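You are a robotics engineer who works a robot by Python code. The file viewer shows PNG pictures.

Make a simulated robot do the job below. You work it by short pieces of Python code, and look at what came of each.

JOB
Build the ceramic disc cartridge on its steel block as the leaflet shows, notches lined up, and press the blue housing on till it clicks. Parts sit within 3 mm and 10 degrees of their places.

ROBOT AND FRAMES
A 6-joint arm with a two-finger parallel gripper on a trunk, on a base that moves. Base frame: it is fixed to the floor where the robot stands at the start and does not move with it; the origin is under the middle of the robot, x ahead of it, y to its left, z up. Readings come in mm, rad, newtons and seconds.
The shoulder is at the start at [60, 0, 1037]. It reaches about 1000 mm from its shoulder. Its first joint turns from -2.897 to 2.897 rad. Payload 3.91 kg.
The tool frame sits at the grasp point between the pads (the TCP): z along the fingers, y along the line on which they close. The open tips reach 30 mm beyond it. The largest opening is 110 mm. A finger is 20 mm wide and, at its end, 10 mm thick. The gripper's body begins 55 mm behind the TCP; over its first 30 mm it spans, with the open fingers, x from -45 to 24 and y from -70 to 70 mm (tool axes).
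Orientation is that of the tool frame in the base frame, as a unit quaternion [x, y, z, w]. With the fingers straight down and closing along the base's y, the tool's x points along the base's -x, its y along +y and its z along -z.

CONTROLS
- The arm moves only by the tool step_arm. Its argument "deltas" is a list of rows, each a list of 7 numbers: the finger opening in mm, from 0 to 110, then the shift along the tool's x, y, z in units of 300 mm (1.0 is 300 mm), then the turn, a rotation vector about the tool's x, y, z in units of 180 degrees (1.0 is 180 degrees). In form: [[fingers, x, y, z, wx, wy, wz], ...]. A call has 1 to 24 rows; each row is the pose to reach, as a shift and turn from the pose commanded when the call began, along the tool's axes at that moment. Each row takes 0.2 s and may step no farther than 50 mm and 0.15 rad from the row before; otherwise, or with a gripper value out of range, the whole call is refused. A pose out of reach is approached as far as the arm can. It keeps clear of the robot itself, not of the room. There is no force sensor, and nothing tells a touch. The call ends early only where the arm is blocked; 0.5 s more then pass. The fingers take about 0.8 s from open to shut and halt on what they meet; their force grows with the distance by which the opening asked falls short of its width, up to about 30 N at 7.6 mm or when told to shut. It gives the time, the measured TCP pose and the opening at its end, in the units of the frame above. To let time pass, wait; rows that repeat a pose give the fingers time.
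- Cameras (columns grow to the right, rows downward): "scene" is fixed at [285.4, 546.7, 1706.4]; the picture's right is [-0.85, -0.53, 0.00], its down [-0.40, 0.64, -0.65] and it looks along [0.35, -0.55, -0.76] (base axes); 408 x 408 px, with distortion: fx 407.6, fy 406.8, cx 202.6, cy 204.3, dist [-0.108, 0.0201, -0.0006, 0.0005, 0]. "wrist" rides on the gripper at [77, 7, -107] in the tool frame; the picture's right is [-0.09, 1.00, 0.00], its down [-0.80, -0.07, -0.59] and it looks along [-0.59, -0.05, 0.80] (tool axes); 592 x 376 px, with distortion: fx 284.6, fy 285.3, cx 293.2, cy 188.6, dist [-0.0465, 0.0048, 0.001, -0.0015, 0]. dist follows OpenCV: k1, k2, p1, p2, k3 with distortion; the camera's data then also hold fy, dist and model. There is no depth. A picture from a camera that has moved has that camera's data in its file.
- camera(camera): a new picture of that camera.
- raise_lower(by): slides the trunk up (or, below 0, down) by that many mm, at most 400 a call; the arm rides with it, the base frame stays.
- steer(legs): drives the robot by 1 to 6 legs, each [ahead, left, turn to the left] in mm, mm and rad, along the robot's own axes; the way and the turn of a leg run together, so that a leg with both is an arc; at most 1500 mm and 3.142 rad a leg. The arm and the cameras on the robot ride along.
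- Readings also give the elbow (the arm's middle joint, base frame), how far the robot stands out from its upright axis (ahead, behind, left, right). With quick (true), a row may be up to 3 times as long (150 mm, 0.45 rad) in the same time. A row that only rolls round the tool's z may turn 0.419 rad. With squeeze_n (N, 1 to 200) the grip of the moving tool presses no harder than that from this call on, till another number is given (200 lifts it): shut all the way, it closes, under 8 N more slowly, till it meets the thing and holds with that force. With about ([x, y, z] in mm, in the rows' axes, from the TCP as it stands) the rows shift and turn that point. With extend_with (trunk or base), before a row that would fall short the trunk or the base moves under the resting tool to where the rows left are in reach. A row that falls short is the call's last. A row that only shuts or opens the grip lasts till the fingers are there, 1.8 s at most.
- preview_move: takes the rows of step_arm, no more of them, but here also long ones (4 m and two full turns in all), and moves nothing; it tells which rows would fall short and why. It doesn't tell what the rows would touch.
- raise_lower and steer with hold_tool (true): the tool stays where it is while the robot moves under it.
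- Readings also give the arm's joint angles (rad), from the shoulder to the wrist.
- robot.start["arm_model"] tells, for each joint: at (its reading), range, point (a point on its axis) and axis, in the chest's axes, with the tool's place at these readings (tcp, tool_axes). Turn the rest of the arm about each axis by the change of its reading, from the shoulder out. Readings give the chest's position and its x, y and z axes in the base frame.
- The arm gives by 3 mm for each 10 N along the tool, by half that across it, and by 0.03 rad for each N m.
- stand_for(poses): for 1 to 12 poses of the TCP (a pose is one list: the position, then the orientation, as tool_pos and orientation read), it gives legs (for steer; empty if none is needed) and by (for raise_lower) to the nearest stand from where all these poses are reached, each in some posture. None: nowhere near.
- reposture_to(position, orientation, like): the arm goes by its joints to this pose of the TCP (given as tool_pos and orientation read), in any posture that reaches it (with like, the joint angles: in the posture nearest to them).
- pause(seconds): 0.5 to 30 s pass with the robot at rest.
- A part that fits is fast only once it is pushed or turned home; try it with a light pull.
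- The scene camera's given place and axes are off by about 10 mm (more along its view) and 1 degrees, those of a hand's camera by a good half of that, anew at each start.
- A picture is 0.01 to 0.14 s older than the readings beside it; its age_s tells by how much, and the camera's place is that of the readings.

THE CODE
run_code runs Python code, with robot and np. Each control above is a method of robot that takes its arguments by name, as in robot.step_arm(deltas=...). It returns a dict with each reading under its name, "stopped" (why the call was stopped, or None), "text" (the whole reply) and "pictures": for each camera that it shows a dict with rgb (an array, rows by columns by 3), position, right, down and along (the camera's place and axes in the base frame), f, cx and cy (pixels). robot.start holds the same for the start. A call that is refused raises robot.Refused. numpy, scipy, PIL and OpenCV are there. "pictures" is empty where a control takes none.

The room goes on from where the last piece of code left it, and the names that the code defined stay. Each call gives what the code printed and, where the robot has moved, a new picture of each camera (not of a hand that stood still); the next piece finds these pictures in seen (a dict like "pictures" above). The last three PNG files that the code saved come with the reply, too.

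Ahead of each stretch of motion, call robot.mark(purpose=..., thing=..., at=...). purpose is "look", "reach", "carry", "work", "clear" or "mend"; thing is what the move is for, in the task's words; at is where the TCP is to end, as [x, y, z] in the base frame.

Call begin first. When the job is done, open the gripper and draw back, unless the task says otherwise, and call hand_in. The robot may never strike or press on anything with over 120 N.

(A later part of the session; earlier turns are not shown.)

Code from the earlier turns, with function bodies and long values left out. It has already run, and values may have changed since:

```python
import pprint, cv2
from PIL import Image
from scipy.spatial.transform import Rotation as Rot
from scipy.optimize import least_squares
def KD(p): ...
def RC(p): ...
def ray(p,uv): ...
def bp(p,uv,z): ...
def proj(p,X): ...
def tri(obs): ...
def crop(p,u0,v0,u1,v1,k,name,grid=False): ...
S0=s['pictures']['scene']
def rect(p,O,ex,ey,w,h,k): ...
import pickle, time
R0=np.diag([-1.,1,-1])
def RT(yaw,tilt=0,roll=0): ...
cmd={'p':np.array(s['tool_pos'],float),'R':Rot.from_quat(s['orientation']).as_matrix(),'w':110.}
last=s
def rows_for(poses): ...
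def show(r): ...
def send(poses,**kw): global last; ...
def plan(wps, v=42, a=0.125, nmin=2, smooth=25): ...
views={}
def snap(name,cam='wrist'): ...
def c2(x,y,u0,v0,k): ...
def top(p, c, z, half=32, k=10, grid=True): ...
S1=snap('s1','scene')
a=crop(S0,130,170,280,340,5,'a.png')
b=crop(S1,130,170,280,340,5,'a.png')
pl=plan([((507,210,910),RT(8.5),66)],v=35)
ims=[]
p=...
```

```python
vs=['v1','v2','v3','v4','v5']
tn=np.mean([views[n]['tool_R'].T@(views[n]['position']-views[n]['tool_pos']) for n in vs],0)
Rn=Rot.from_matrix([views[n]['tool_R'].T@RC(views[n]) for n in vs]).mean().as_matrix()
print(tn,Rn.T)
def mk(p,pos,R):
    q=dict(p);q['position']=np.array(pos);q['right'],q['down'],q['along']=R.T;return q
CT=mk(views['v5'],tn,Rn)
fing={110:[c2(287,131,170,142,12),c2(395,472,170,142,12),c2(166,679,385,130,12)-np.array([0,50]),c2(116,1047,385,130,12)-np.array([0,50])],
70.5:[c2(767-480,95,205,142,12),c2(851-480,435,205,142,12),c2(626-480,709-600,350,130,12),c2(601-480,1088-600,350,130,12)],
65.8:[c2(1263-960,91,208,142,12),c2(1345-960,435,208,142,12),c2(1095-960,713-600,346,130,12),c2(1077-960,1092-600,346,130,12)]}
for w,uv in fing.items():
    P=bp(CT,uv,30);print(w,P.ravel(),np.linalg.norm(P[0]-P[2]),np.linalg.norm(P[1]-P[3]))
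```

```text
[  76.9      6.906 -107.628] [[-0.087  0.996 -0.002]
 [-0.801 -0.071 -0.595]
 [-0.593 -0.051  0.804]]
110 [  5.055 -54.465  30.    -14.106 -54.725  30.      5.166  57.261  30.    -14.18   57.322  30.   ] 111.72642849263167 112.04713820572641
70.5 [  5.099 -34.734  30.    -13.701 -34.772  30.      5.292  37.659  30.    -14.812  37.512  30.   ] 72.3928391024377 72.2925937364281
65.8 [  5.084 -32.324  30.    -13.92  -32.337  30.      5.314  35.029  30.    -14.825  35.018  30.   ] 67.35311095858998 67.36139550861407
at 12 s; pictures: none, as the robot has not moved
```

```python
src=r'''
from scipy.ndimage import map_coordinates, gaussian_filter, binary_dilation
def lin(im):
    x=im/255.; return np.where(x<0.04045,x/12.92,((x+0.055)/1.055)**2.4)
def prep(p):
    if 'L' not in p:
        im=p['rgb'].astype(float); p['L']=im/255.
        if im.shape[1]==592:
            g=gaussian_filter(im[...,1]-im[...,0],0.8)>8
            n,lab,st,_=cv2.connectedComponentsWithStats(g.astype(np.uint8))
            g=np.isin(lab,[i for i in range(1,n) if st[i,4]>600 and st[i,1]+st[i,3]>225 and st[i,1]>120 and st[i,1]<200])
            b=np.zeros(g.shape,np.uint8);cv2.fillPoly(b,[np.array([(98,258),(500,234),(530,255),(548,305),(592,370),(592,376),(15,376),(58,310),(75,262)])],1)
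            p['body']=binary_dilation(b>0,iterations=3);p['occ']=binary_dilation(g,iterations=3)|p['body']
        else: p['occ']=p['body']=np.zeros(im.shape[:2],bool)
    return p
def find_edges(p,uv,nrm,rng=2.5,thr=0.025,mask='occ'):
    prep(p);H,W=p['occ'].shape
    s_=np.arange(-rng-1.5,rng+1.51,0.25);tg=np.c_[-nrm[:,1],nrm[:,0]]
    prof=0
    for o in (-0.7,0,0.7):
        Q=uv[:,None,:]+s_[None,:,None]*nrm[:,None,:]+o*tg[:,None,:]
        prof=prof+np.stack([map_coordinates(p['L'][...,c],[Q[...,1],Q[...,0]],order=3,mode='nearest') for c in range(3)],-1)/3
    g=np.linalg.norm(prof[:,4:]-prof[:,:-4],axis=-1);sg=s_[2:-2]
    out=np.zeros(len(uv));ok=np.zeros(len(uv),bool)
    for i in range(len(uv)):
        u,v=uv[i]
        if not(3<u<W-4 and 3<v<H-4) or p[mask][int(round(v)),int(round(u))]: continue
        gi=g[i];c=[j for j in range(4,len(sg)-4) if gi[j]>=gi[j-1] and gi[j]>gi[j+1] and gi[j]>thr]
        if not c: continue
        j=max(c,key=lambda j:gi[j]*np.exp(-0.5*(sg[j]/rng)**2))
        w=np.clip(gi[j-4:j+5]-0.5*gi[j],0,None);out[i]=(w*sg[j-4:j+5]).sum()/w.sum();ok[i]=True
    return uv+out[:,None]*nrm,ok
def seg(a,b,n,m=0.08):
    a=np.array(a,float);b=np.array(b,float);t=np.linspace(m,1-m,n)[:,None]
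    return a+(b-a)*t,np.tile((b-a)/np.linalg.norm(b-a),(n,1))
def arc(c,r,ang):
    a=np.radians(np.array(ang,float));z=0*a
    return np.array(c,float)+r*np.c_[np.cos(a),np.sin(a),z],np.c_[-np.sin(a),np.cos(a),z]
def cat(L): return np.vstack([l[0] for l in L]),np.vstack([l[1] for l in L])
def rz(d): return Rot.from_euler('z',d,degrees=True).as_matrix()
def place(m,c,yaw): R=rz(yaw);return m[0]@R.T+np.array(c,float),m[1]@R.T
def fit(P,free,items,prior={},rngs=(4,2.5,1.5,1.2),verbose=True,fs=0.3):
    # items: (label, view, camfn(P), modelfn(P), mask, weight)
    P=dict(P)
    for rng in rngs:
        M=[]
        for lab,p,cf,mf,mask,wt in items:
            c=cf(P);X,T=mf(P);uv=proj(c,X).reshape(-1,2);t=proj(c,X+0.05*T).reshape(-1,2)-uv;t/=np.linalg.norm(t,axis=1)[:,None]
            n=np.c_[t[:,1],-t[:,0]];e,ok=find_edges(p,uv,n,rng,mask=mask);M.append((e,n,ok))
        def res(x,split=False):
            Q=dict(P);Q.update(zip(free,x));r=[]
            for (lab,p,cf,mf,mask,wt),(e,n,ok) in zip(items,M):
                r.append(wt*((proj(cf(Q),mf(Q)[0]).reshape(-1,2)-e)*n).sum(1)[ok])
            if split: return r
            pr=np.array([0.3*(Q[k]-m)/sd for k,(m,sd) in prior.items()])
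            r=np.concatenate(r);r=np.sign(r)*fs*np.sqrt(np.log1p((r/fs)**2))
            return np.r_[r,pr]
        sol=least_squares(res,np.array([P[k] for k in free],float),method='lm',diff_step=None,x_scale=1.0,max_nfev=60*len(free))
        P.update(zip(free,sol.x))
    sd=np.sqrt(np.abs(np.diag(np.linalg.pinv(sol.jac.T@sol.jac))))*0.3
    if verbose:
        print('  '.join(f'{k}={P[k]:.2f}±{s_:.2f}' for k,s_ in zip(free,sd)))
        print(' | '.join(f'{it[0]} n={len(r)} med={np.median(np.abs(r))/it[5]:.2f}' for it,r in zip(items,res(sol.x,True)) if len(r)))
    return P
def overlay(p,c,X,box,k,col=(0,255,0),im=None):
    u0,v0,u1,v1=box
    if im is None: im=cv2.resize(np.ascontiguousarray(p['rgb'][v0:v1,u0:u1]),None,fx=k,fy=k,interpolation=cv2.INTER_CUBIC)
    for u,v in proj(c,X).reshape(-1,2):
        cv2.circle(im,(int(round((u-u0+0.5)*k-0.5)),int(round((v-v0+0.5)*k-0.5))),2 if k>5 else 1,col,-1)
    return im
'''
open('lib.py','w').write(src);exec(src)
def HE(P): return tn+np.array([P['tx'],P['ty'],P['tz']]),Rot.from_rotvec([P['rx'],P['ry'],P['rz']],degrees=True).as_matrix()@Rn
def toolpose(p):
    R=RC(p)@Rn.T;return np.array(p['position'])-R@tn,R
def camT(P): t,R=HE(P);return mk(CT,t,R)
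def tpose(n,P):
    pos,R=toolpose(views[n])
    pos=pos+np.array([P.get(n+a,0) for a in('dx','dy','dz')]);R=Rot.from_rotvec([P.get(n+a,0) for a in('ax','ay','az')],degrees=True).as_matrix()@R
    return pos,R
def camW(n,P):
    pos,R=tpose(n,P);t,Rc=HE(P);return mk(CT,pos+R@t,R@Rc)
def m_fing(P,w):
    L=[];h=P['fh']
    for sg in(-1,1):
        y=sg*(w/2+P['fd'])
        L+=[seg((-h,y,30),(h,y,30),12,0.12),seg((-h,y,28),(-h,y,-15),14),seg((h,y,30),(h,y+sg*3.2,30),4,0.25)]
    return cat(L)
def m_block(P):
    a,b=P['kL']/2,P['kW']/2;c=[(-a,-b,0),(a,-b,0),(a,b,0),(-a,b,0)]
    return place(cat([seg(c[i],c[(i+1)%4],24,0.04) for i in range(4)]),(P['kx'],P['ky'],P['kz']),P['kyaw'])
def m_mat(P):
    a,b=P['mL']/2,P['mW']/2;c=[(-a,-b,0),(a,-b,0),(a,b,0),(-a,b,0)]
    return place(cat([seg(c[i],c[(i+1)%4],50,0.02) for i in (1,2,3,0)]),(P['mx'],P['my'],P['mz']),P['myaw'])
P=dict(tx=4.5,ty=-1.4,tz=0,rx=0,ry=0,rz=0,fh=9.7,fd=0.8,kx=692.5,ky=28.2,kz=850.7,kyaw=16.2,kL=120,kW=84)
print(bp(camW('v2',P),[(43,220),(547,211)],831),bp(camW('v5',P),[(326,9),(0,99)],831),bp(camW('v1',P),[(59,8)],831))
items=[(n+'f',views[n],camT,(lambda P,w=views[n]['width']:m_fing(P,w)),'body',1) for n in('v1','v2','v3','v4','v5')]
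P=fit(P,['tx','ty','tz','rx','ry','rz','fh','fd'],items,prior={'tx':(0,5),'ty':(0,5),'tz':(0,5),'rx':(0,.6),'ry':(0,.6),'rz':(0,.6)})
im=overlay(views['v5'],camT(P),m_fing(P,65.8)[0],(150,120,450,270),5);Image.fromarray(im).save('a.png')
```

```text
[[ 879.442 -229.553  831.   ]
 [ 721.344  307.643  831.   ]] [[436.391 224.147 831.   ]
 [498.921   5.78  831.   ]] [ 592.328 -312.104  831.   ]
tx=5.17±0.35  ty=-1.74±0.19  tz=0.20±0.29  rx=-0.17±0.05  ry=-0.27±0.15  rz=-0.03±0.05  fh=9.66±0.04  fd=0.89±0.06
v1f n=60 med=0.11 | v2f n=59 med=0.08 | v3f n=60 med=0.10 | v4f n=59 med=0.16 | v5f n=60 med=0.09
at 12 s; pictures: a.png
```

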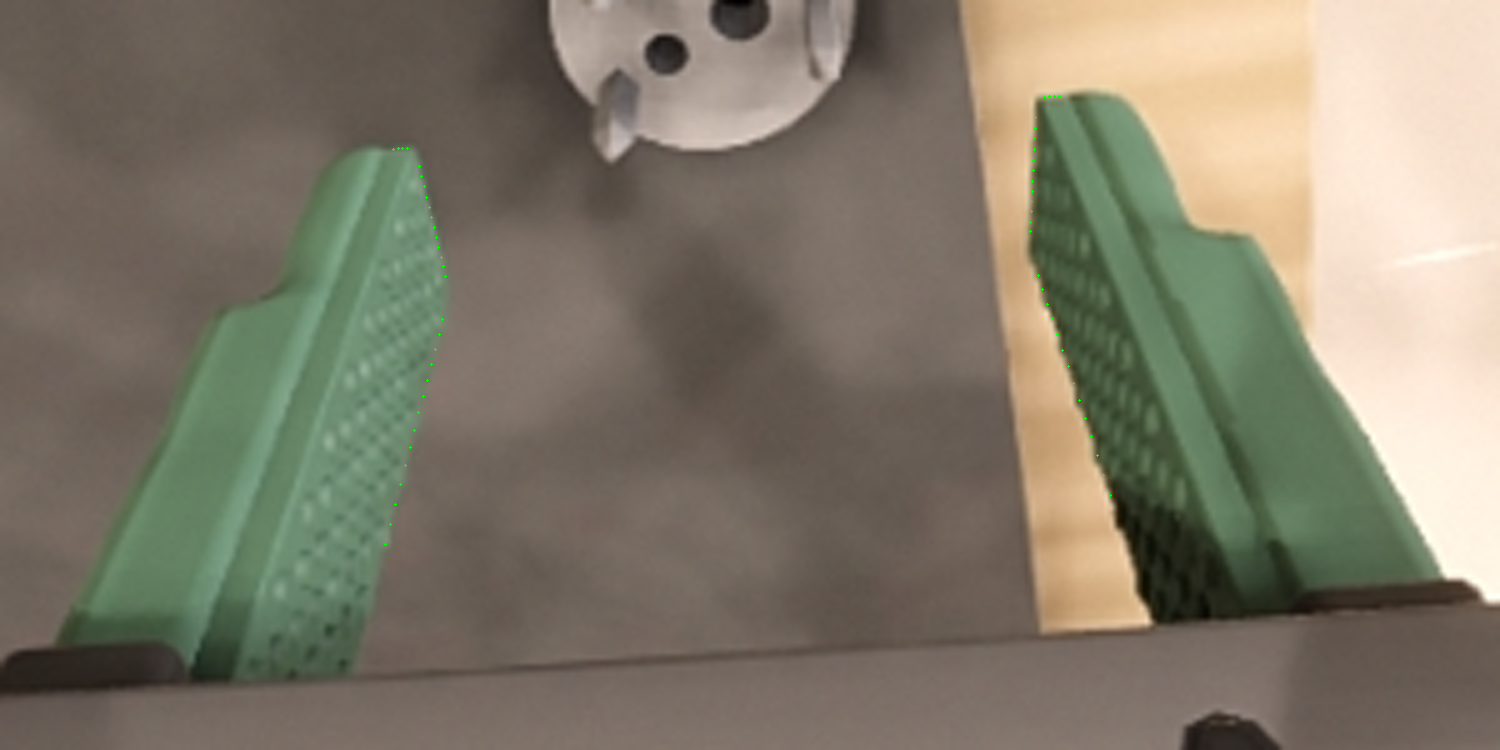

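```python
P.update(mx=657.4,my=-2.5,mz=831,myaw=16.3,mL=298,mW=560)
def angs(skip,half,step=6): return [a for a in np.arange(0,360,step) if all(abs((a-s_+180)%360-180)>half for s_ in skip)]
def holes(P,k):
    a=np.arange(0,360,24);sx,sy=P[k+'hx'],P[k+'hy']
    return [arc((P[k+'hb'],0,0),P[k+'hR'],np.arange(0,360,18)),arc((sx,sy,0),P[k+'hr'],a),arc((sx,-sy,0),P[k+'hr'],a)]
def notch(a,r0,r1,hw,n=3):
    L=[seg((r0,-hw,0),(r1,-hw,0),n,0.25),seg((r0,hw,0),(r1,hw,0),n,0.25),seg((r0,-hw,0),(r0,hw,0),n+1,0.22)]
    return place(cat(L),(0,0,0),a)
def loc_disc(P,k):
    na=P[k+'na']
    return cat([arc((0,0,0),P[k+'r'],angs((0,140,220),15))]+holes(P,k)+[notch(a,P[k+'n0'],P[k+'r']-0.3,P[k+'nw']) for a in(0,na,-na)])
def loc_base(P,k='b'):
    return cat([arc((0,0,0),P[k+'r'],angs((90,),14,5))]+holes(P,k)+[notch(90,P[k+'n0'],P[k+'r']-0.3,P[k+'nw'])])
def at(P,k): return (P[k+'x'],P[k+'y'],P[k+'z']),P.get(k+'yaw',0)
m_white=lambda P: place(loc_disc(P,'w'),*at(P,'w'))
m_red=lambda P: place(loc_disc(P,'r_'),*at(P,'r_'))
m_base=lambda P: place(loc_base(P),*at(P,'b'))
def loc_pink(P): return cat([arc((0,0,0),P['pr'],np.arange(0,360,9)),arc((0,0,0),P['ph'],np.arange(0,360,20))])
m_pink=lambda P: place(loc_pink(P),*at(P,'p'))
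for k in('w','r_','b'): P.update({k+'hb':5.3,k+'hR':3.8,k+'hr':2.8,k+'hx':-4.5,k+'hy':5.5,k+'na':140,k+'r':17.3,k+'n0':13.3,k+'nw':3.3})
P.update(br=20,bn0=17,pr=13,ph=4.3)
def init(k,n,uv,z,yaw):
    c=bp(camW(n,P),uv,z);P.update({k+'x':c[0],k+'y':c[1],k+'z':z,k+'yaw':yaw})
init('w','v2',(168.8,77),847.6,-10);init('r_','v1',(230,65.3),845,-112);init('p','v2',(113.5,105.8),836.1,0);init('b','v5',c2(542,487,200,40,6),841,97)
c=bp(camW('v2',P),[c2(419,74,180,40,6),c2(1057,905,180,40,6)],850.7).mean(0);P.update(kx=c[0],ky=c[1])
def it(n,mf,lab,wt=1,mask='occ'): return (n+lab,views[n],(lambda P,n=n:camW(n,P)),mf,mask,wt)
P=fit(P,['bx','by','byaw','br','bhb','bhR','bhr','bhx','bhy','bn0','bnw'],[it('v5',m_base,'b')])
P=fit(P,['r_'+a for a in('x','y','yaw','r','hb','hR','hr','hx','hy','n0','nw','na')],[it('v1',m_red,'r')])
P=fit(P,['w'+a for a in('x','y','z','yaw','r','hb','hR','hr','hx','hy','n0','nw','na')],[it('v1',m_white,'w'),it('v2',m_white,'w')],rngs=(2,1.5,1.2))
P=fit(P,['px','py','pz','pr','ph'],[it('v1',m_pink,'p'),it('v2',m_pink,'p')],rngs=(2,1.5,1.2))
P=fit(P,['kx','ky','kz','kyaw','kL','kW'],[it(n,m_block,'k') for n in('v1','v2','v4','v5')])
P=fit(P,['mx','my','mz','myaw','mL','mW'],[it(n,m_mat,'m') for n in('v1','v2','v4','v5')])
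a=overlay(views['v5'],camW('v5',P),m_base(P)[0],(250,80,330,160),8)
b=overlay(views['v1'],camW('v1',P),m_red(P)[0],(190,25,270,105),8)
c=overlay(views['v2'],camW('v2',P),m_white(P)[0],(130,37,210,117),8)
d=overlay(views['v2'],camW('v2',P),m_pink(P)[0],(75,65,155,145),8)
Image.fromarray(np.vstack([np.hstack([a,b]),np.hstack([c,d])])).save('a.png')
```

```text
bx=502.26±0.03  by=207.48±0.04  byaw=95.31±0.24  br=20.28±0.03  bhb=5.04±0.08  bhR=3.90±0.05  bhr=2.87±0.04  bhx=-5.09±0.07  bhy=5.61±0.06  bn0=17.49±0.10  bnw=3.18±0.10
v5b n=125 med=0.07
r_x=618.24±0.03  r_y=-185.01±0.04  r_yaw=-113.85±0.23  r_r=17.13±0.04  r_hb=5.12±0.10  r_hR=3.91±0.06  r_hr=2.86±0.05  r_hx=-4.90±0.08  r_hy=5.47±0.06  r_n0=12.86±0.07  r_nw=2.84±0.07  r_na=139.73±0.33
v1r n=125 med=0.11
wx=679.32±0.06  wy=-83.38±0.03  wz=848.75±0.08  wyaw=-8.65±0.18  wr=17.16±0.03  whb=4.97±0.08  whR=3.70±0.05  whr=2.74±0.04  whx=-5.01±0.07  why=5.49±0.05  wn0=12.89±0.07  wnw=2.70±0.05  wna=139.93±0.28
v1w n=125 med=0.23 | v2w n=125 med=0.13
px=716.33±0.09  py=-131.03±0.06  pz=838.09±0.14  pr=12.70±0.04  ph=4.21±0.06
v1p n=58 med=0.14 | v2p n=58 med=0.23
kx=691.93±0.05  ky=27.10±0.03  kz=852.36±0.05  kyaw=16.21±0.05  kL=118.25±0.09  kW=83.19±0.07
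v1k n=62 med=0.23 | v2k n=96 med=0.12 | v4k n=43 med=0.24 | v5k n=34 med=0.98
mx=656.85±0.08  my=-1.66±0.04  mz=832.89±0.11  myaw=16.20±0.02  mL=298.29±0.13  mW=556.88±0.13
v1m n=40 med=0.12 | v2m n=61 med=0.10 | v4m n=26 med=0.18 | v5m n=58 med=0.16
at 12 s; pictures: a.png
```

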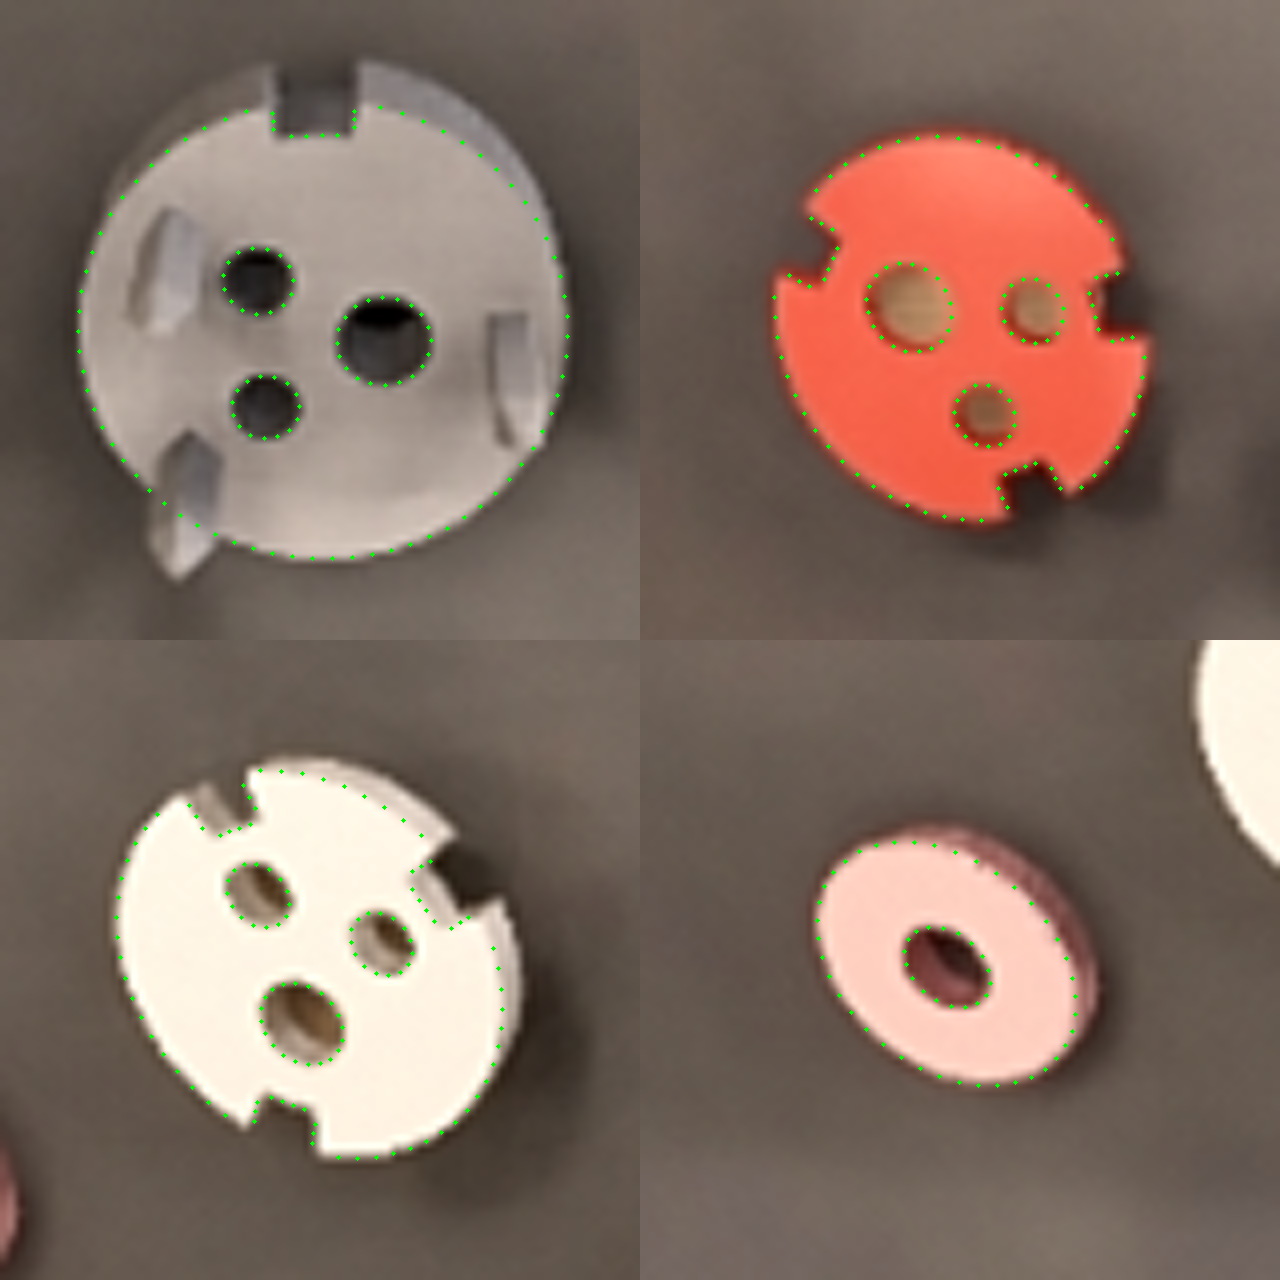

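```python
HEk=['tx','ty','tz','rx','ry','rz']
prHE={'tx':(0,5),'ty':(0,5),'tz':(0,5),'rx':(0,.6),'ry':(0,.6),'rz':(0,.6)}
def vn(names,sp=0.3,sa=0.06):
    fr=[];pr={}
    for n in names:
        for a in('dx','dy','dz','ax','ay','az'):
            P.setdefault(n+a,0.);fr.append(n+a);pr[n+a]=(0,sp if a[0]=='d' else sa)
    return fr,pr
fitems=lambda names:[(n+'f',views[n],camT,(lambda P,w=views[n]['width']:m_fing(P,w)),'body',0.6) for n in names]
items=fitems(('v1','v2','v3','v4','v5'))+[it(n,m_block,'k') for n in('v1','v2','v4','v5')]+[it(n,m_mat,'m') for n in('v1','v2','v4','v5')]+[it(n,m_white,'w',0.6) for n in('v1','v2')]+[it(n,m_pink,'p',0.6) for n in('v1','v2')]
fr,pr=vn(['v1','v2','v4','v5'])
t0=time.time()
P=fit(P,HEk+['fh','fd','kx','ky','kz','kyaw','kL','kW','mx','my','mz','myaw','mL','mW','wx','wy','wz','wr','px','py','pz','pr']+fr,items,prior={**prHE,**pr},rngs=(2,1.3))
print(time.time()-t0)
```

```text
tx=5.17±0.21  ty=-1.80±0.13  tz=0.22±0.30  rx=-0.18±0.03  ry=-0.27±0.06  rz=-0.04±0.04  fh=9.66±0.05  fd=0.89±0.09  kx=692.36±0.29  ky=27.08±0.19  kz=852.05±0.38  kyaw=16.26±0.06  kL=118.68±0.16  kW=83.31±0.11  mx=657.43±0.30  my=-1.43±0.23  mz=832.76±0.49  myaw=16.18±0.04  mL=297.80±0.38  mW=557.16±0.68  wx=679.47±0.31  wy=-83.54±0.22  wz=848.77±0.41  wr=17.14±0.05  px=716.28±0.38  py=-131.10±0.27  pz=838.30±0.46  pr=12.67±0.06  v1dx=0.08±0.22  v1dy=0.03±0.25  v1dz=-0.26±0.21  v1ax=-0.04±0.04  v1ay=0.02±0.05  v1az=0.04±0.04  v2dx=0.28±0.19  v2dy=-0.18±0.20  v2dz=0.20±0.21  v2ax=-0.00±0.04  v2ay=0.00±0.05  v2az=-0.05±0.04  v4dx=-1.04±0.20  v4dy=-0.29±0.21  v4dz=-0.08±0.21  v4ax=0.04±0.05  v4ay=0.00±0.05  v4az=-0.06±0.04  v5dx=0.68±0.23  v5dy=0.44±0.23  v5dz=0.13±0.23  v5ax=0.02±0.05  v5ay=-0.03±0.05  v5az=0.06±0.04
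v1f n=60 med=0.12 | v2f n=59 med=0.08 | v3f n=60 med=0.09 | v4f n=59 med=0.17 | v5f n=60 med=0.09 | v1k n=62 med=0.09 | v2k n=96 med=0.11 | v4k n=58 med=0.08 | v5k n=34 med=0.11 | v1m n=41 med=0.05 | v2m n=61 med=0.07 | v4m n=26 med=0.12 | v5m n=58 med=0.11 | v1w n=124 med=0.09 | v2w n=125 med=0.07 | v1p n=58 med=0.16 | v2p n=58 med=0.14
10.391351461410522
at 12 s; pictures: none, as the robot has not moved
```

```python
def m_base_full(P,a0=120,a1=250):
    return cat([m_base(P),arc((P['bx'],P['by'],P['mz']),P['br'],[a for a in np.arange(a0,a1,4) if abs(a-185)>13])])
P['bz']=843.5;P['br']=20;P['bx']=501.8
P=fit(P,['bx','by','bz','byaw','br','bhb','bhR','bhr','bhx','bhy','bn0','bnw'],[it('v5',m_base_full,'b')],rngs=(2,1.5,1.2))
Pb=dict(P);c=bp(camW('v2',P),(564.5,54.5),P['bz']);Pb.update(bx=c[0],by=c[1],byaw=96)
Pb=fit(Pb,['bx','by','bz','byaw','br'],[it('v2',lambda P:m_base_full(P,200,330),'b')],rngs=(3,2,1.2))
def m_ring(P,n):
    c=camW(n,P)['position'];az=np.degrees(np.arctan2(P['ky']-c[1],P['kx']-c[0]))
    sk=lambda A:[a for a in A if abs((a-(P['kyaw']-90)+180)%360-180)>12]
    o=(P['gx'],P['gy'],P['kz']+P['gh']);o0=(P['gx'],P['gy'],P['kz'])
    return cat([arc(o,P['gr'],sk(np.arange(0,360,6))),arc(o0,P['gr'],sk(az+np.arange(-50,51,5))),arc(o,P['gR'],sk(az+180+np.arange(-60,61,6)))])
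P.update(gx=P['kx'],gy=P['ky'],gh=4,gr=21.2,gR=27)
P=fit(P,['gx','gy','gh','gr','gR'],[it(n,lambda P,n=n:m_ring(P,n),'g') for n in('v2',)],rngs=(1.5,1.2,1.0))
a=overlay(views['v5'],camW('v5',P),m_base_full(P)[0],(250,80,330,160),8)
b=overlay(views['v2'],camW('v2',P),m_base_full(Pb,200,330)[0],(512,15,592,95),8)
c=overlay(views['v2'],camW('v2',P),m_ring(P,'v2')[0],(268,90,348,170),8)
d=overlay(views['v4'],camW('v4',P),m_ring(P,'v4')[0],(50,195,130,275),8)
Image.fromarray(np.vstack([np.hstack([a,b]),np.hstack([c,d])])).save('a.png')
print(tpose('v5',P),cmd['p'])
```

```text
bx=501.95±0.09  by=207.93±0.03  bz=843.44±0.23  byaw=95.39±0.24  br=20.01±0.05  bhb=4.96±0.07  bhR=3.85±0.05  bhr=2.84±0.04  bhx=-5.04±0.06  bhy=5.54±0.06  bn0=17.27±0.10  bnw=3.15±0.09
v5b n=151 med=0.07
bx=588.98±0.03  by=189.64±0.09  bz=843.74±0.10  byaw=99.11±0.29  br=20.07±0.04
v2b n=137 med=0.08
gx=692.06±0.07  gy=27.05±0.06  gh=5.16±0.18  gr=21.02±0.04  gR=26.88±0.07
v2g n=98 med=0.14
(array([506.866, 211.76 , 911.026]), array([[-0.989, -0.148,  0.006],
       [-0.148,  0.989, -0.004],
       [-0.006, -0.005, -1.   ]])) [507. 210. 910.]
at 12 s; pictures: a.png
```

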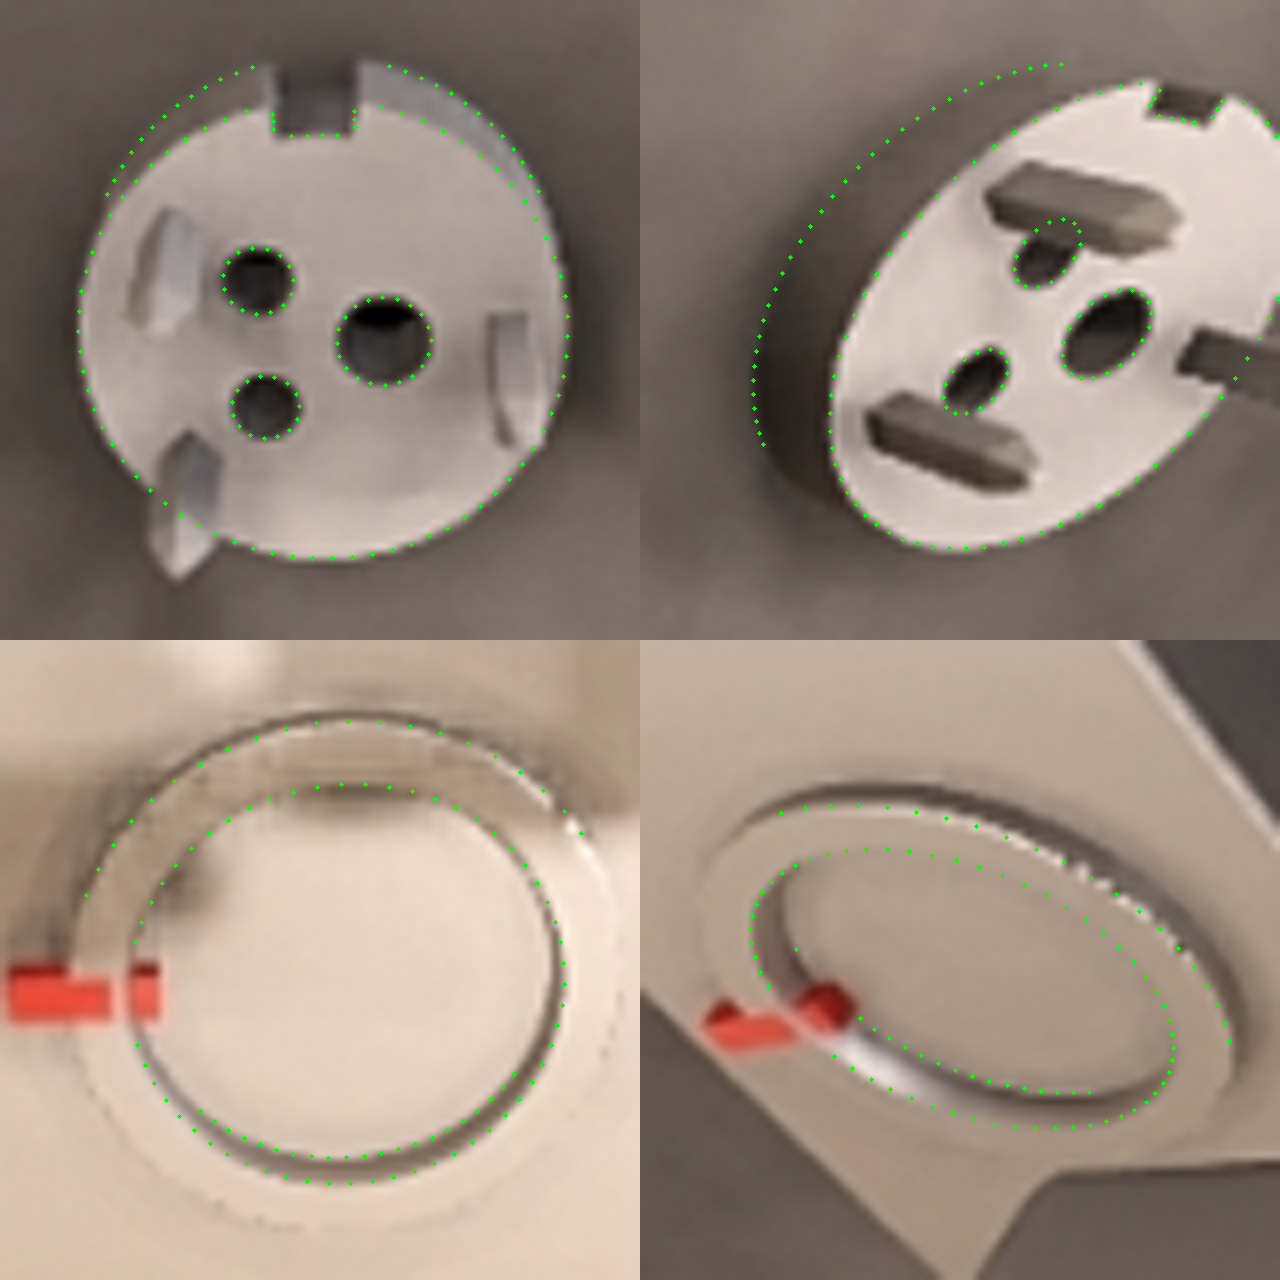

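```python
robot.mark(purpose="reach",thing="grey base",at=[502,207.5,868.5])
send(plan([((502.3,206.6,885),RT(5.4),56),((502.3,206.4,868),RT(5.4),54)],v=14,smooth=6))
p=snap('v6')
Q=fit(P,['bx','by','bz','byaw'],[it('v6',m_base,'b')],prior={'bz':(843.5,1.0)})
pos,R=tpose('v6',P);print('tool',pos,'base in tool',R.T@(np.array(at(Q,'b')[0])-pos))
Image.fromarray(overlay(p,camW('v6',P),m_base(Q)[0],(200,100,400,240),6)).save('a.png')
```

```text
t 13.4 pos [503.6, 208.9, 867.9] err [ 1.3  2.5 -0.1] rot err [-0.343 -0.016 -0.013] yaw 5.39 w 54.4 stopped None q [-0.574, 0.805, 0.0, 1.588, -0.007, 0.75, 0.485]
bx=501.22±0.10  by=207.65±0.02  bz=843.62±0.16  byaw=95.45±0.21
v6b n=124 med=0.10
tool [502.417 207.747 868.479] base in tool [ 1.181  0.217 24.858]
at 13 s; pictures: scene, wrist, a.png
```

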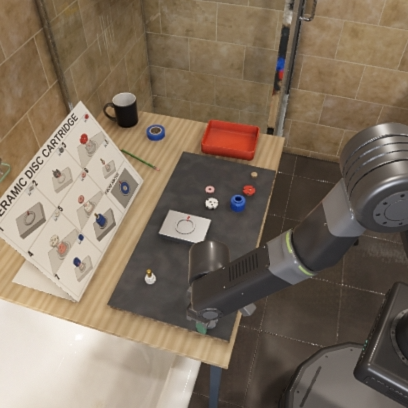

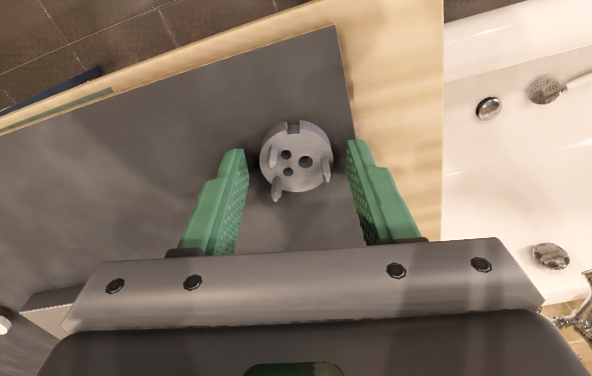

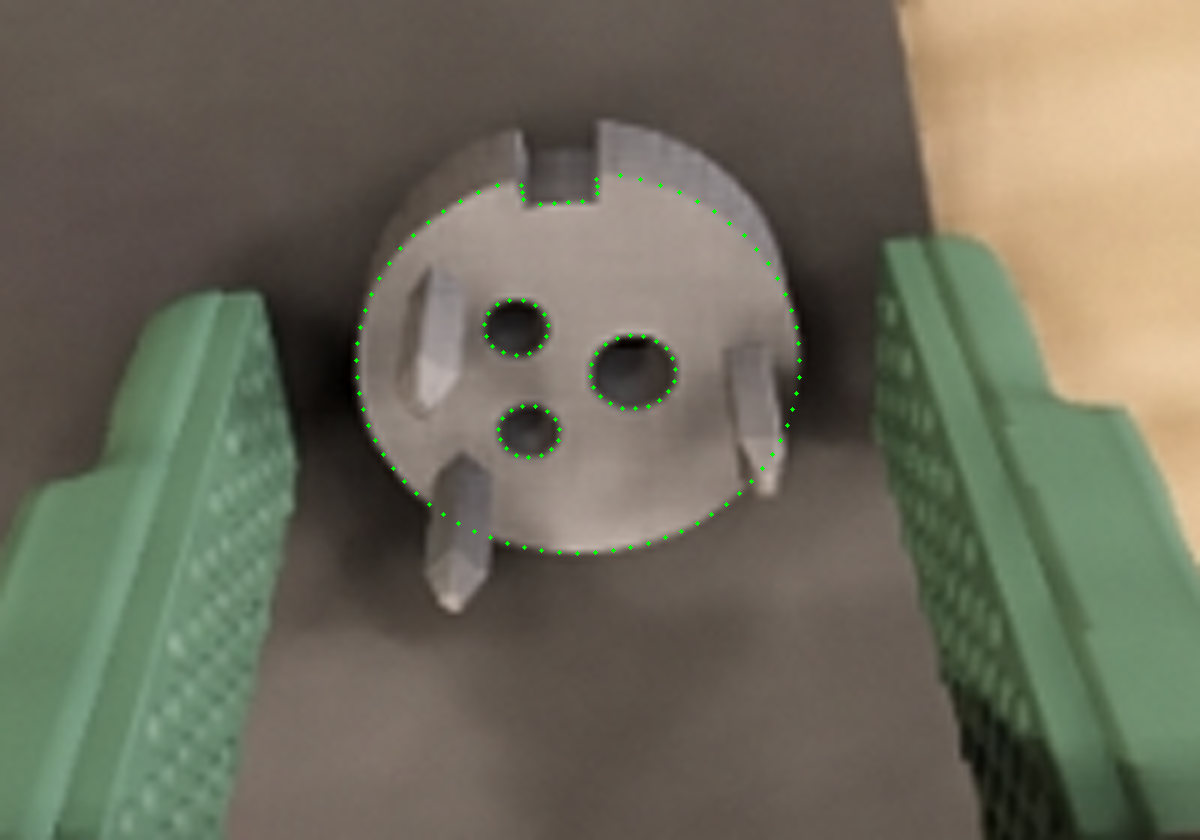

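```python
send([(cmd['p'],cmd['R'],0)],squeeze_n=15)
p=snap('v7')
def itT(n,mf,lab,wt=1,mask='occ'): return (n+lab,views[n],camT,mf,mask,wt)
def held(loc,P,k='h'):
    # part frame (z up) -> tool frame; angles as for a tool at yaw 0
    R=R0@Rot.from_euler('xyz',[P[k+'ax'],P[k+'ay'],0],degrees=True).as_matrix()@rz(P[k+'yaw'])
    return loc[0]@R.T+np.array([P[k+'x'],P[k+'y'],P[k+'z']]),loc[1]@R.T
def loc_base2(P): return cat([loc_base(P),arc((0,0,-10.8),P['br'],[a for a in np.arange(30,151,4) if abs(a-90)>13])])
P.update(hx=1.2,hy=0,hz=24.9,hyaw=90,hax=0,hay=0)
m_hb=lambda P:held(loc_base2(P),P)
P=fit(P,['hx','hy','hz','hyaw','hax','hay'],[itT('v7',m_hb,'h')],rngs=(2.5,1.5,1.2))
Image.fromarray(overlay(p,camT(P),m_hb(P)[0],(200,100,400,240),6)).save('a.png')
```

```text
t 14.8 pos [503.5, 208.8, 868.2] err [1.2 2.4 0.2] rot err [-0.338 -0.131 -0.013] yaw 5.39 w 39.2 stopped None q [-0.574, 0.805, 0.0, 1.588, -0.009, 0.749, 0.489]
hx=0.36±0.11  hy=0.05±0.03  hz=25.13±0.20  hyaw=90.06±0.19  hax=0.59±0.31  hay=0.26±0.23
v7h n=127 med=0.08
at 15 s; pictures: scene, wrist, a.png
```

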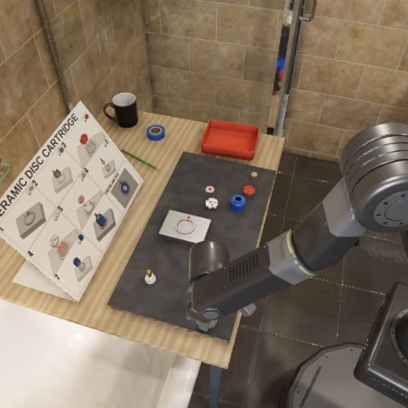

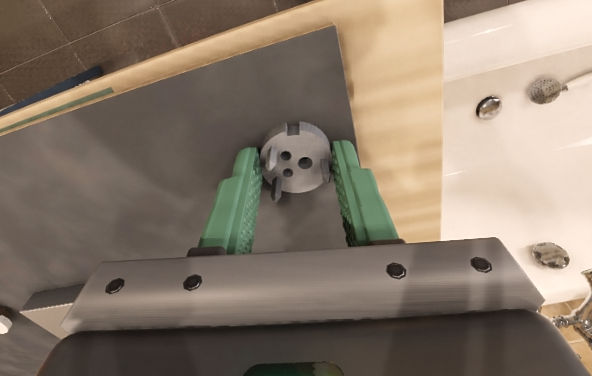

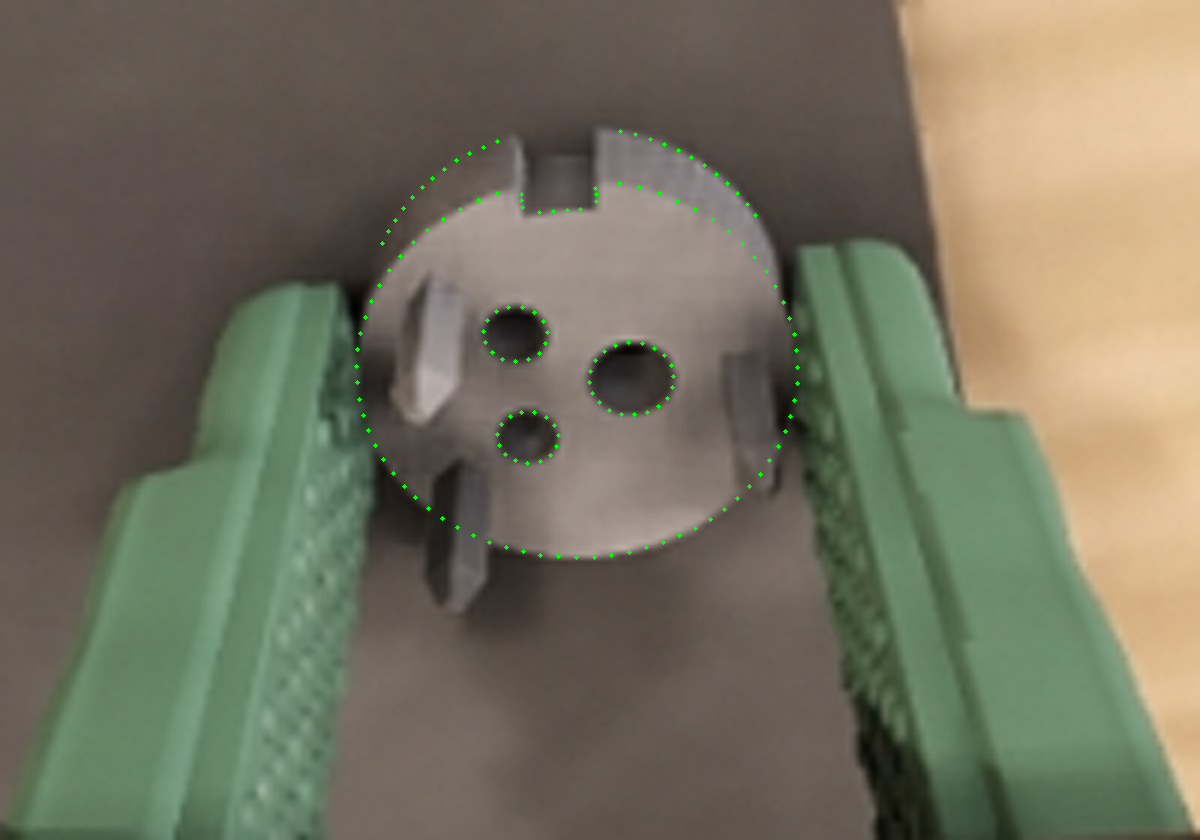

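```python
robot.mark(purpose="carry",thing="grey base",at=[692,27,888])
pl=plan([((505,204,900),RT(7),0),((600,115,935),RT(60),0),((688,30,922),RT(104),0),((691.5,26,906),RT(106.2),0)],v=36,a=0.13,smooth=15)
print(len(pl),robot.preview_move(deltas=rows_for(pl))['text'])
send(pl)
p=snap('v8')
crop(p,200,70,400,240,6,'a.png');
```

```text
16 every row is in reach
t 18.5 pos [692.9, 27.7, 907.2] err [1.4 1.7 1.2] rot err [-0.161 -0.023  0.152] yaw 106.35 w 39.2 stopped None q [-0.148, 0.977, 0.0, 1.059, -0.003, 1.103, -1.705]
at 18 s; pictures: scene, wrist, a.png
```

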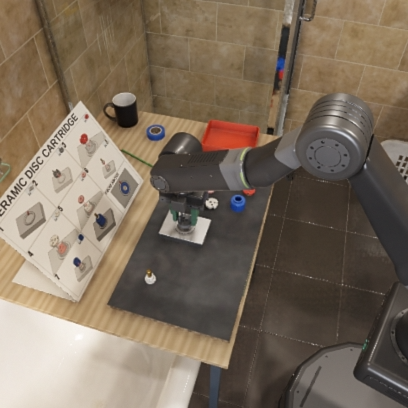

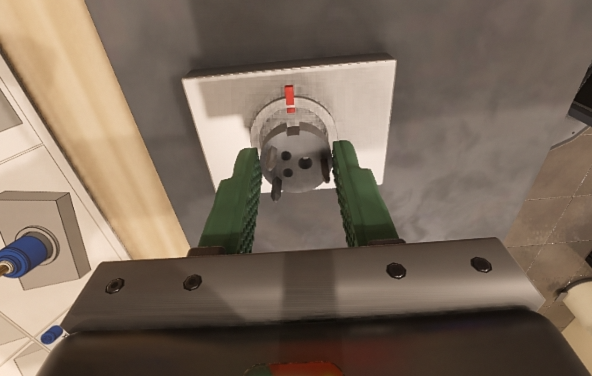

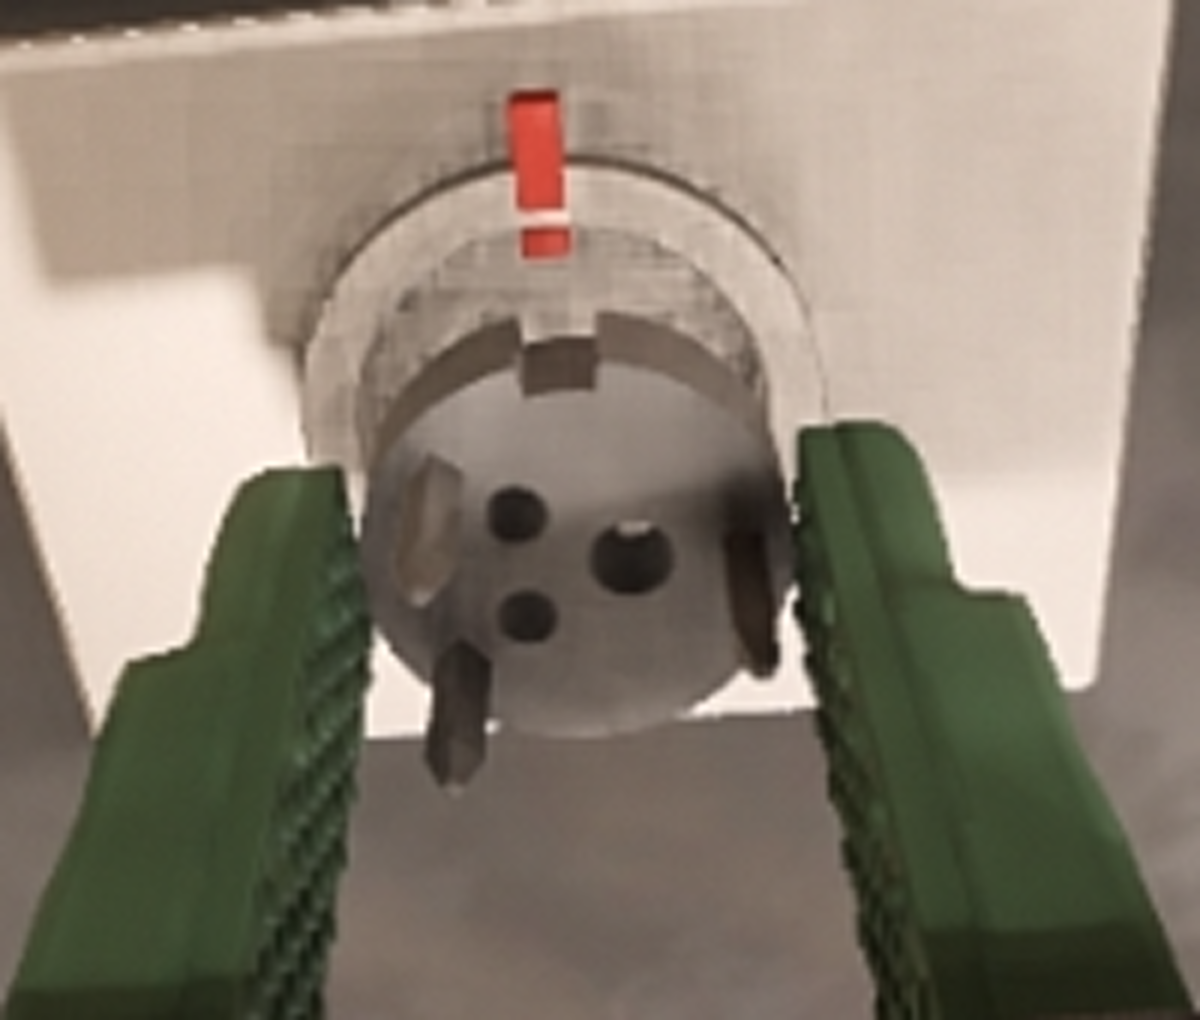

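```python
def locate(n,extra=[],sp=1.5,sa=0.12,rngs=(4,2,1.3),mat=True,verbose=True):
    global P
    fr,pr=vn([n],sp,sa)
    P=fit(P,fr,[it(n,m_block,'k')]+([it(n,m_mat,'m',0.3)] if mat else [])+extra,prior=pr,rngs=rngs,verbose=verbose)
    pos,R=tpose(n,P);e=Rot.from_matrix(R@cmd['R'].T).as_rotvec(degrees=True)
    print('tool',pos,'minus cmd',pos-cmd['p'],'rot',e);return pos,R
def heldW(n,pt=(0,0,0)):
    pos,R=tpose(n,P);X,T=held((np.array([pt],float),np.array([[1.,0,0]])),P)
    t=R@T[0];return pos+R@X[0],np.degrees(np.arctan2(t[1],t[0]))%360
locate('v8')
P=fit(P,['hx','hy','hz','hyaw','hax','hay'],[itT('v8',m_hb,'h')],prior={'hz':(25,0.3),'hax':(0,1),'hay':(0,1)},rngs=(2,1.5,1.2))
Q=fit(P,['gx','gy','gh'],[it('v8',lambda P:arc((P['gx'],P['gy'],P['kz']+P['gh']),P['gR'],[a for a in np.arange(200,372,4) if abs(a-286)>10]),'g')],prior={'gh':(5,0.5)},rngs=(1.2,1))
print(heldW('v8',(0,0,-10.8)),'target',P['kx'],P['ky'],P['kyaw']+180)
p=views['v8'];im=overlay(p,camT(P),m_hb(P)[0],(170,40,410,220),6);im=overlay(p,camW('v8',P),np.vstack([m_block(P)[0],m_ring(P,'v8')[0]]),(170,40,410,220),6,(0,0,255),im);Image.fromarray(im).save('a.png')
```

```text
v8dx=-1.44±0.09  v8dy=0.13±0.09  v8dz=0.27±0.08  v8ax=-0.01±0.09  v8ay=0.07±0.06  v8az=-0.07±0.05
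v8k n=85 med=0.14 | v8m n=29 med=0.45
tool [690.859  28.112 906.966] minus cmd [-0.641  2.112  0.966] rot [-0.104 -0.148  0.002]
hx=0.22±0.09  hy=0.01±0.03  hz=25.36±0.16  hyaw=90.12±0.21  hax=0.15±0.30  hay=0.28±0.21
v8h n=141 med=0.11
gx=692.29±0.05  gy=26.88±0.12  gh=4.84±0.38
v8g n=37 med=0.10
(array([690.996,  27.778, 870.808]), np.float64(196.31924479019438)) target 692.3588870012114 27.075841516065463 196.26249510229871
at 18 s; pictures: a.png
```

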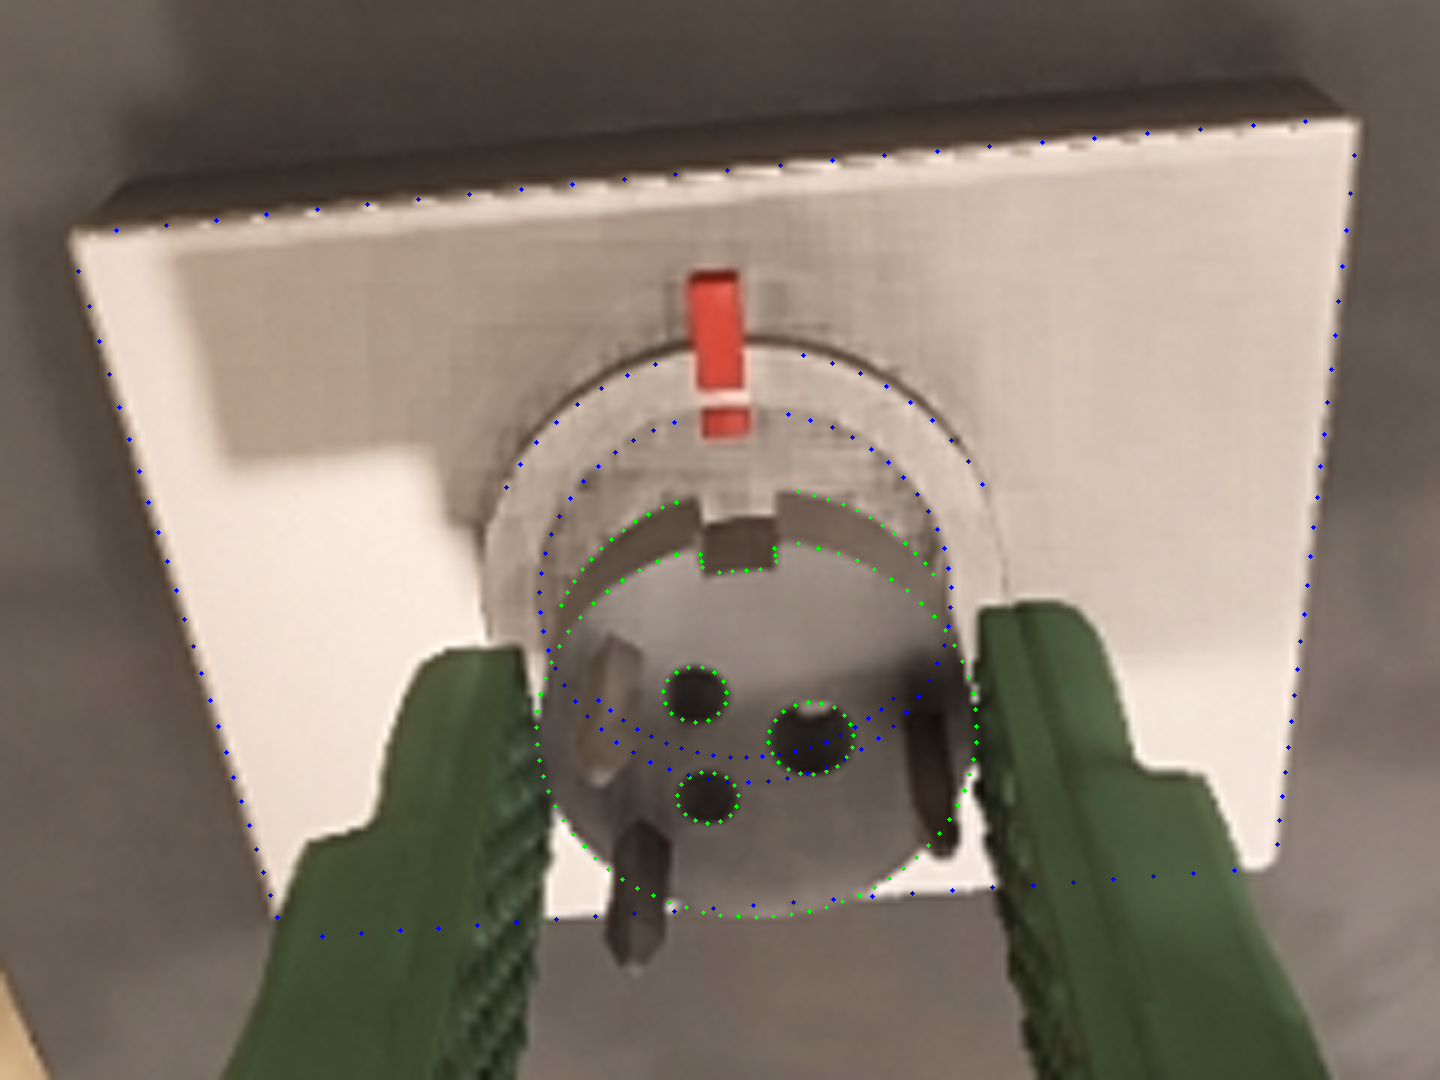

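```python
def nudge(d,dyaw=0,w=None,v=8,n=None,**kw):
    tgt=cmd['p']+np.array(d,float);R=rz(dyaw)@cmd['R'];w=cmd['w'] if w is None else w
    return send(plan([(tgt,R,w)],v=v,smooth=0),**kw)
nudge((1.3,-0.8,-11.5))
p=snap('v9');locate('v9')
P=fit(P,['hx','hy','hz','hyaw','hax','hay'],[itT('v9',m_hb,'h')],prior={'hz':(25.2,0.3),'hax':(0,1),'hay':(0,1)},rngs=(1.5,1.2))
print(heldW('v9',(0,0,-10.8)),'target',P['kx'],P['ky'],P['kyaw']+180)
crop(p,220,80,380,220,7,'a.png');
```

```text
t 19.3 pos [693.4, 25.6, 895.7] err [0.6 0.4 1.2] rot err [-0.16  -0.023  0.06 ] yaw 106.26 w 39.2 stopped None q [-0.145, 0.993, 0.0, 1.063, -0.003, 1.084, -1.707]
v9dx=-1.70±0.08  v9dy=0.46±0.07  v9dz=0.44±0.07  v9ax=0.10±0.08  v9ay=0.02±0.06  v9az=0.03±0.05
v9k n=85 med=0.12 | v9m n=27 med=0.42
tool [691.655  26.622 895.757] minus cmd [-1.145  1.422  1.257] rot [-0.081 -0.078 -0.039]
hx=0.25±0.09  hy=0.01±0.03  hz=25.36±0.17  hyaw=90.15±0.22  hax=0.32±0.28  hay=0.71±0.21
v9h n=139 med=0.11
(array([691.747,  26.183, 859.6  ]), np.float64(196.30944523674626)) target 692.3588870012114 27.075841516065463 196.26249510229871
at 19 s; pictures: scene, wrist, a.png
```

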